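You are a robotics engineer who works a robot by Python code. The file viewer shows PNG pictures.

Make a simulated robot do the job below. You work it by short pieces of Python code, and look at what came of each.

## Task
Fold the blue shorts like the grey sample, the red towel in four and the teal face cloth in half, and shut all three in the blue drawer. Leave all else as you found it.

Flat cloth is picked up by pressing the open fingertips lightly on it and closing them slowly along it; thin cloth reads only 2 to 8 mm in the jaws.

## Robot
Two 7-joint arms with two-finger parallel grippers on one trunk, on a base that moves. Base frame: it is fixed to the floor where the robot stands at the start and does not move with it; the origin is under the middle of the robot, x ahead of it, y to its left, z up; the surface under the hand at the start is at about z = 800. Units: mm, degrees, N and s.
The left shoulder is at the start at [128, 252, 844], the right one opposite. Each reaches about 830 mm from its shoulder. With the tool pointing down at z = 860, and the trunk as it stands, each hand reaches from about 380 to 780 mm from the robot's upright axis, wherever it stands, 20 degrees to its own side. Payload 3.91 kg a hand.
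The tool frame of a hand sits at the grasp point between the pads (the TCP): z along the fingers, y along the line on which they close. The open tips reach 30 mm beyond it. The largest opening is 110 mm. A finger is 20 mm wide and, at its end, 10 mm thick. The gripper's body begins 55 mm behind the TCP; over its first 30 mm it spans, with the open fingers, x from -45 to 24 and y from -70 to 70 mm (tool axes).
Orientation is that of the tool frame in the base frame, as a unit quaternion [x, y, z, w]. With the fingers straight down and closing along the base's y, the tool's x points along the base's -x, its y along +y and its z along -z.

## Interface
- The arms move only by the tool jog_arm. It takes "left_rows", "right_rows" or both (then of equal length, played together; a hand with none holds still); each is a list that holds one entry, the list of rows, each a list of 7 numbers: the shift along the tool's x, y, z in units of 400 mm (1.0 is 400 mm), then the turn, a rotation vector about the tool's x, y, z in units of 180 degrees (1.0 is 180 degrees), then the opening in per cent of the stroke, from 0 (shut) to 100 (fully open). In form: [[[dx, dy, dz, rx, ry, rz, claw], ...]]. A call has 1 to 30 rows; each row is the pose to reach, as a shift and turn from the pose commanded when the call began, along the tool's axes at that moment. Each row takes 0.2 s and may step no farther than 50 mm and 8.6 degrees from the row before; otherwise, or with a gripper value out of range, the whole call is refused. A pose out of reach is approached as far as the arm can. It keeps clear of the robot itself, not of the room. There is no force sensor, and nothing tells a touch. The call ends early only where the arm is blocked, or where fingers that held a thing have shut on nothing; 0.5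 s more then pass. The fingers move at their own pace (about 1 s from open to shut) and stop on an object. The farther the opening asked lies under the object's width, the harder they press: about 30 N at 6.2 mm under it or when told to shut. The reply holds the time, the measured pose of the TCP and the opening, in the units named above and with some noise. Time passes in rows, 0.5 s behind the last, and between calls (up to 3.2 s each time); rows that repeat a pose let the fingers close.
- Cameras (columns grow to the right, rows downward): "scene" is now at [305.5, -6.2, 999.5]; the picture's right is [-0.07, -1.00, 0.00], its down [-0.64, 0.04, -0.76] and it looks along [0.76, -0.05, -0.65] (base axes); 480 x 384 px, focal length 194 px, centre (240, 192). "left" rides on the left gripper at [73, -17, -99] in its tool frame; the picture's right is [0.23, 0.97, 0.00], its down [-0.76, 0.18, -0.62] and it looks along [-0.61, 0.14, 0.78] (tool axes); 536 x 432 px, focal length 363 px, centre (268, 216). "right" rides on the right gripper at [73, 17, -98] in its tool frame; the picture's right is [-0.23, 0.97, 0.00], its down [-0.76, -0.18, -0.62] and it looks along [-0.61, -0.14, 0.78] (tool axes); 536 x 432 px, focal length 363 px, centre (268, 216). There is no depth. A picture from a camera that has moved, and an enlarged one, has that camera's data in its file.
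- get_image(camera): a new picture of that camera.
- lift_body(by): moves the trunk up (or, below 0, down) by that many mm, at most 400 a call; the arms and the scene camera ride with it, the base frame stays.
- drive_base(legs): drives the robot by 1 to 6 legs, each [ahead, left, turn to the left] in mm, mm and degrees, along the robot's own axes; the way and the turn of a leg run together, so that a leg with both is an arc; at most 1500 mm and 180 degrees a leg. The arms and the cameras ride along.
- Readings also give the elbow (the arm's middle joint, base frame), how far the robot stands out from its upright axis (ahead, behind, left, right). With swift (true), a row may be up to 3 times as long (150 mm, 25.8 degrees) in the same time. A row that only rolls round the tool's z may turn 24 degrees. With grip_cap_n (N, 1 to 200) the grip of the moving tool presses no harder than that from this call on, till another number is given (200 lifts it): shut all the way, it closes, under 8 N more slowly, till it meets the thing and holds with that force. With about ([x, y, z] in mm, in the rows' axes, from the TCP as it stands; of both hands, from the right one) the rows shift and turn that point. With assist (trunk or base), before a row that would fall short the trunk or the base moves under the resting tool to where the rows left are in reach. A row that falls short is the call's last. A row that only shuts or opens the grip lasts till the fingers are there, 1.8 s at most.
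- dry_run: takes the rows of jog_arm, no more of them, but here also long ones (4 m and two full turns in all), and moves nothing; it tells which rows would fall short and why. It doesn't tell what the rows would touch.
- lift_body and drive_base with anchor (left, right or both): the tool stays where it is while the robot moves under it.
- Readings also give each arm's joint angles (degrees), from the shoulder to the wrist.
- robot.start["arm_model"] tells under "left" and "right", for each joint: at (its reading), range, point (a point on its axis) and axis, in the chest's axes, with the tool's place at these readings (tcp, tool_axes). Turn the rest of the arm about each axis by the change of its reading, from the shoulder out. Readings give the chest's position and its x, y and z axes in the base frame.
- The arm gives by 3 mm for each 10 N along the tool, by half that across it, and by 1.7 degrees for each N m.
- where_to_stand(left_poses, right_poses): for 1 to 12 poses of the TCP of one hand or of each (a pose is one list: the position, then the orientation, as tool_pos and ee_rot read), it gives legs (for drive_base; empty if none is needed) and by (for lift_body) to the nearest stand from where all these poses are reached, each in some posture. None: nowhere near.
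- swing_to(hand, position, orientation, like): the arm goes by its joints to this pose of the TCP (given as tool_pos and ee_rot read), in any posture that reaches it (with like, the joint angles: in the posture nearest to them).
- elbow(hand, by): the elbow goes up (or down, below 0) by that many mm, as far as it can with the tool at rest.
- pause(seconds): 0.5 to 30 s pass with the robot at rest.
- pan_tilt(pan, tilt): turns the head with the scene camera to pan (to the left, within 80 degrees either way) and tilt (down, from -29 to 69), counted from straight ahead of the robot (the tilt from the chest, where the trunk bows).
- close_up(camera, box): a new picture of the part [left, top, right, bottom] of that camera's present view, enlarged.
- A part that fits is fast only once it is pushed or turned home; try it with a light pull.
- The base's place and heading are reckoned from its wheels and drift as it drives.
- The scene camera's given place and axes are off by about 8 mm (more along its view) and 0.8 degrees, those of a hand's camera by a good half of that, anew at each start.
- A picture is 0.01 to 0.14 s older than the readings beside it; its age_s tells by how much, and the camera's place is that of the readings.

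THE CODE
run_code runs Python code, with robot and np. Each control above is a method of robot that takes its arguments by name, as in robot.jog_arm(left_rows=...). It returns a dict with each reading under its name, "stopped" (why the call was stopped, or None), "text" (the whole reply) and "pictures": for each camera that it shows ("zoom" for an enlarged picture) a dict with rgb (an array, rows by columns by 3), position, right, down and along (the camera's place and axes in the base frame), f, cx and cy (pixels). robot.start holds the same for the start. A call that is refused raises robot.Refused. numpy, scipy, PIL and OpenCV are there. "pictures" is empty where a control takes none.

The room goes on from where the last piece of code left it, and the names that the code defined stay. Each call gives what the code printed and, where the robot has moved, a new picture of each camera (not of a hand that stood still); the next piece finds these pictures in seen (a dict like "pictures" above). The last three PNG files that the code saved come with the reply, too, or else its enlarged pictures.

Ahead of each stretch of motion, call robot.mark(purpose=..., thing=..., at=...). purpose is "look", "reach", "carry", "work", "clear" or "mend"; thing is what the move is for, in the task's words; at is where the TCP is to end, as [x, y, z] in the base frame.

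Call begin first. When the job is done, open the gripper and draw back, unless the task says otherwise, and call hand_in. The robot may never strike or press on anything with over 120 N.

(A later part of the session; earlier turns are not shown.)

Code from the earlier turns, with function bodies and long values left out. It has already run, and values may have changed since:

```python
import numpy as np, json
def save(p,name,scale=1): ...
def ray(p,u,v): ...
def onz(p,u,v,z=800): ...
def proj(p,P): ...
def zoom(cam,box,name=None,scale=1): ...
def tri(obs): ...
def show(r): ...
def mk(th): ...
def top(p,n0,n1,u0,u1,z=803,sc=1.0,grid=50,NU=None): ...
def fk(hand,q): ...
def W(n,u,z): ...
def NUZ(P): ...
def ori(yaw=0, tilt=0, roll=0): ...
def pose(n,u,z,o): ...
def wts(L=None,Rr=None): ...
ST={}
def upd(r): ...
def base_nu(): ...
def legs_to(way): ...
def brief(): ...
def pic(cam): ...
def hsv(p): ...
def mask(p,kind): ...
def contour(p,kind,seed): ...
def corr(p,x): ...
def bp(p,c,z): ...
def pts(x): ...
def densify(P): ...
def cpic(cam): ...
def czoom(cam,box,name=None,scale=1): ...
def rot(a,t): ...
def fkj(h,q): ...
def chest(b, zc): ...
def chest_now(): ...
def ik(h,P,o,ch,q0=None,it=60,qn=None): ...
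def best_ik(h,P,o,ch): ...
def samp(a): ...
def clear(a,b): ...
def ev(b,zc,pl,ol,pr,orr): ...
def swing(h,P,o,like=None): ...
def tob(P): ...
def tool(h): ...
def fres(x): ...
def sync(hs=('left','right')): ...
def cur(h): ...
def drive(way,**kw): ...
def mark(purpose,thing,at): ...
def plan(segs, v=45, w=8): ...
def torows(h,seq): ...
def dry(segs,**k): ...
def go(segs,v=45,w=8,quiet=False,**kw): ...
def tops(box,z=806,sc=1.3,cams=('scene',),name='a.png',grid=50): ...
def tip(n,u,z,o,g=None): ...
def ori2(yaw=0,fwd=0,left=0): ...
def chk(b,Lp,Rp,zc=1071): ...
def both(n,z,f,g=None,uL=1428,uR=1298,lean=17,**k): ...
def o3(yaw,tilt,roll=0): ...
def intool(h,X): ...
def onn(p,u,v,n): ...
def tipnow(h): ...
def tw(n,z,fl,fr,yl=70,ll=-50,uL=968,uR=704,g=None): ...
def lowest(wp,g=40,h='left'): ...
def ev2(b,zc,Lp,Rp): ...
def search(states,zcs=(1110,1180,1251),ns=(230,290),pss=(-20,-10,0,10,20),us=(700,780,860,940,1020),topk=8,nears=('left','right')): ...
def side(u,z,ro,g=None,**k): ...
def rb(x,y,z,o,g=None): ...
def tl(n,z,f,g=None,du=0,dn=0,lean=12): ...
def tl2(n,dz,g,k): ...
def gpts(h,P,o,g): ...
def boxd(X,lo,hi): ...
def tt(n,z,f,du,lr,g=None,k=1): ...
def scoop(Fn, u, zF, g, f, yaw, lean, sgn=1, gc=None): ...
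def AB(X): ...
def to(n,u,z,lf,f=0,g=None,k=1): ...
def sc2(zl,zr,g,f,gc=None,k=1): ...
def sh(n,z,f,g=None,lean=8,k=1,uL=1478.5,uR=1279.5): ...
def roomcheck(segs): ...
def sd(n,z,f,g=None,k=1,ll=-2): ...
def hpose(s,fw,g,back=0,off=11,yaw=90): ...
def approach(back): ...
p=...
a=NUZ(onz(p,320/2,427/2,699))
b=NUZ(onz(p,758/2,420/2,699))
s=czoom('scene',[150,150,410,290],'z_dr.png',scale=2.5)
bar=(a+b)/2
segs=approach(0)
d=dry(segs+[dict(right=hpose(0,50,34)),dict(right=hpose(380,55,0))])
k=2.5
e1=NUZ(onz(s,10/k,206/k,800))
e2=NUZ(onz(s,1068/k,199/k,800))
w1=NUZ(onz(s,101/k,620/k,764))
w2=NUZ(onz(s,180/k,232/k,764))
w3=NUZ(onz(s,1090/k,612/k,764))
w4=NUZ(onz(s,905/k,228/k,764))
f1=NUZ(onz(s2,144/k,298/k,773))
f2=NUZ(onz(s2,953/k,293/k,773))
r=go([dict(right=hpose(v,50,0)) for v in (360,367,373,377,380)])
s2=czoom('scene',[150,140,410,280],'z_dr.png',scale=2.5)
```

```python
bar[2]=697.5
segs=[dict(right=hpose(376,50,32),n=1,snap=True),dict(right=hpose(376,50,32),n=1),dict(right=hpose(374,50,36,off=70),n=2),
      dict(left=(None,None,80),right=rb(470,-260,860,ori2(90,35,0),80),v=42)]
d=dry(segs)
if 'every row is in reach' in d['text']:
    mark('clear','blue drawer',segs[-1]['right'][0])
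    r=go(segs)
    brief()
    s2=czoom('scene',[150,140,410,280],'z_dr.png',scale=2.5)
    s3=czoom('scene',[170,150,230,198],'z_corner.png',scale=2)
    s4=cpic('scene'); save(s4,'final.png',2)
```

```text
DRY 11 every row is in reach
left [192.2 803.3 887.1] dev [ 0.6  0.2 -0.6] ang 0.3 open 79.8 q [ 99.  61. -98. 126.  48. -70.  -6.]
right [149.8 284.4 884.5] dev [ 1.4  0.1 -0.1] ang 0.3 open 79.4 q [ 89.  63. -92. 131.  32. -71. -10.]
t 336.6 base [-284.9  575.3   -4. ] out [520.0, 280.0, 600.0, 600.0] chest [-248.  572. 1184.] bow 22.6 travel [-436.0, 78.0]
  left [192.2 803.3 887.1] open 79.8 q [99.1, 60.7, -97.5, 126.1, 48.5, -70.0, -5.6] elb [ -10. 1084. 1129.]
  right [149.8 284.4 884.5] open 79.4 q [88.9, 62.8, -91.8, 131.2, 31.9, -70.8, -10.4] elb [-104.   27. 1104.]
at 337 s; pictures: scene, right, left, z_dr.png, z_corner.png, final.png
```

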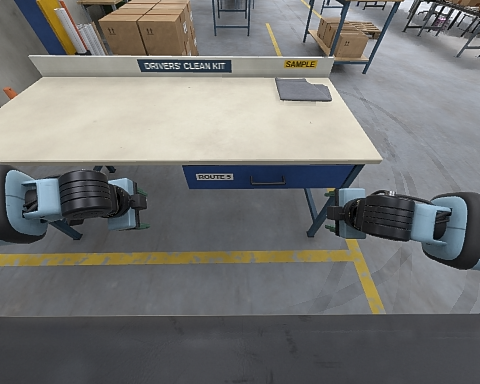

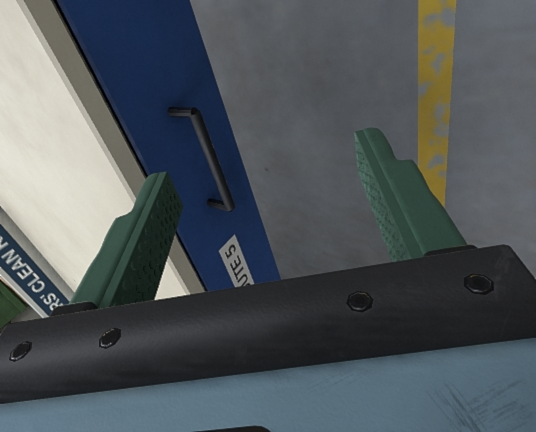

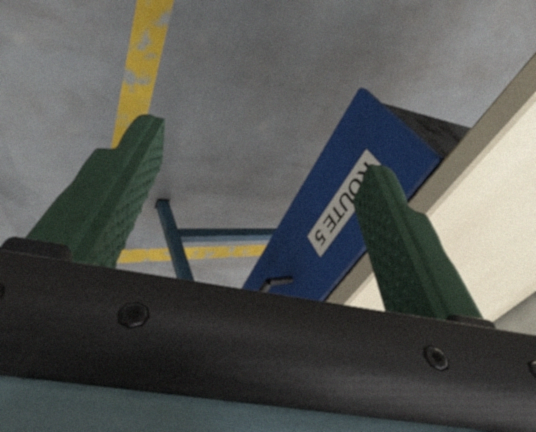

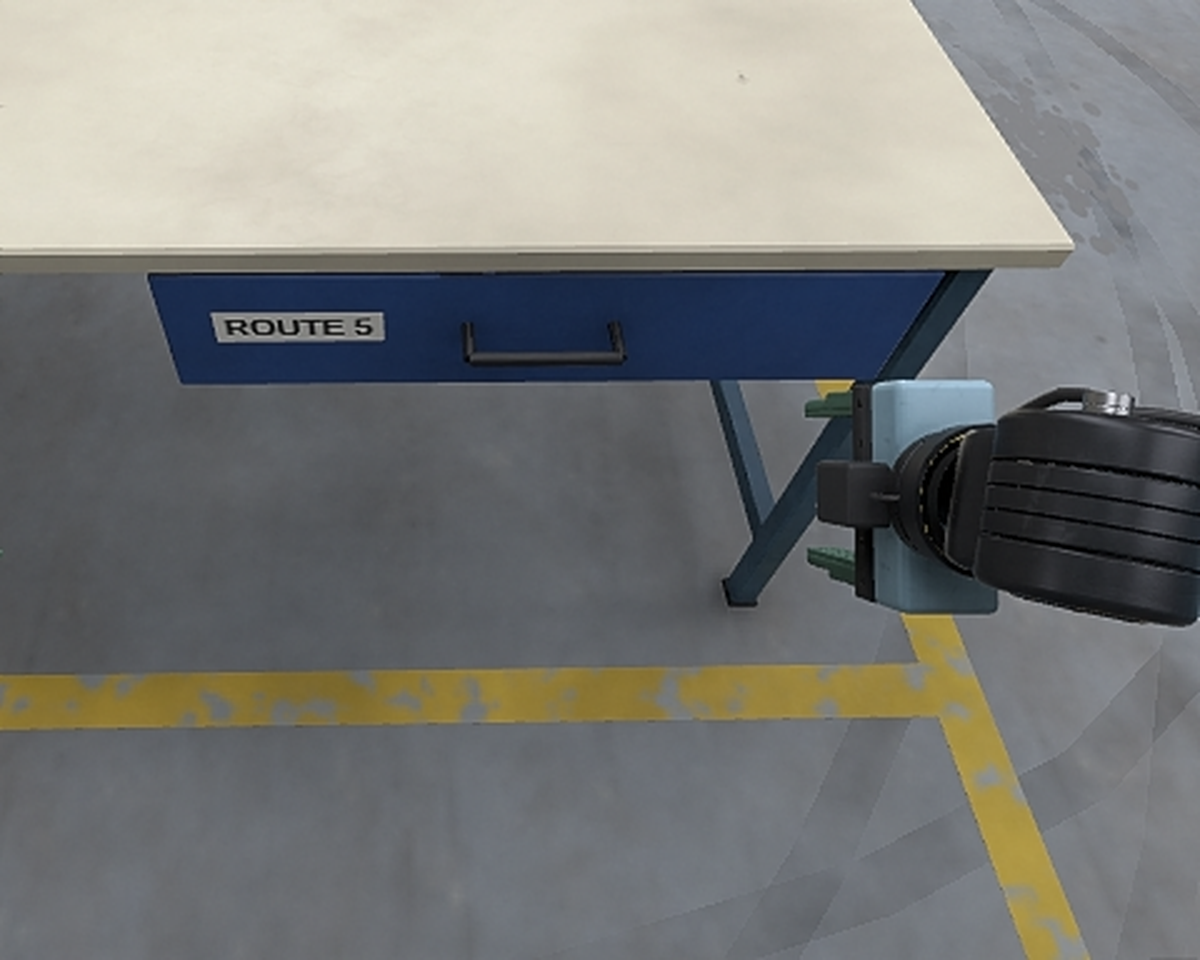

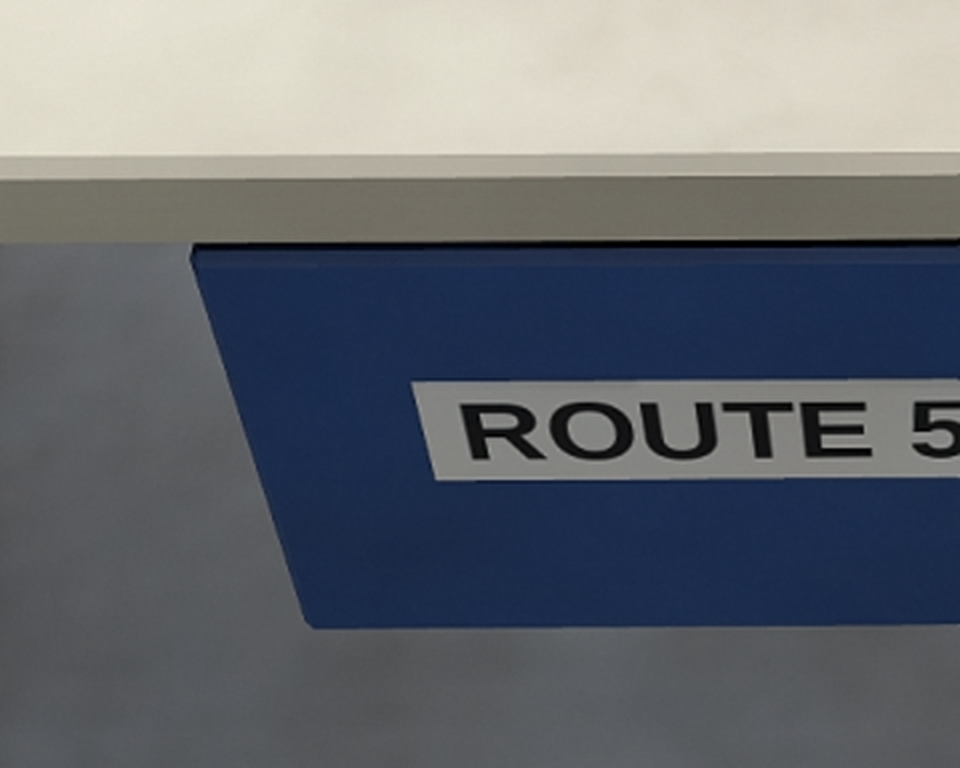

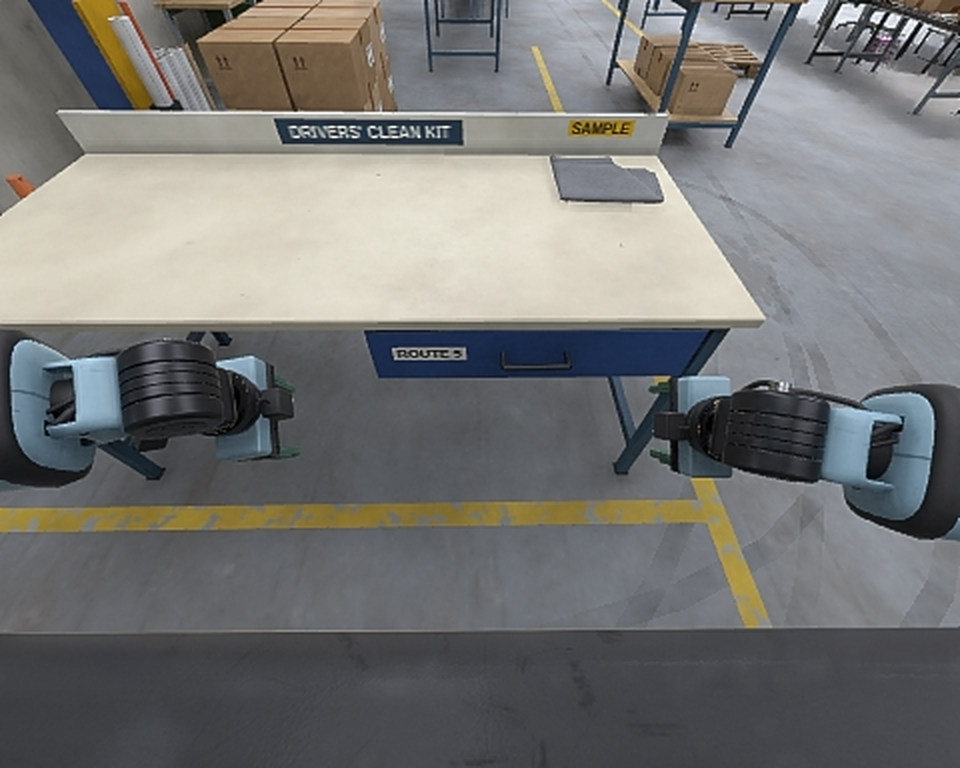

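Request:
hand_in()

```text
Handed in.
```

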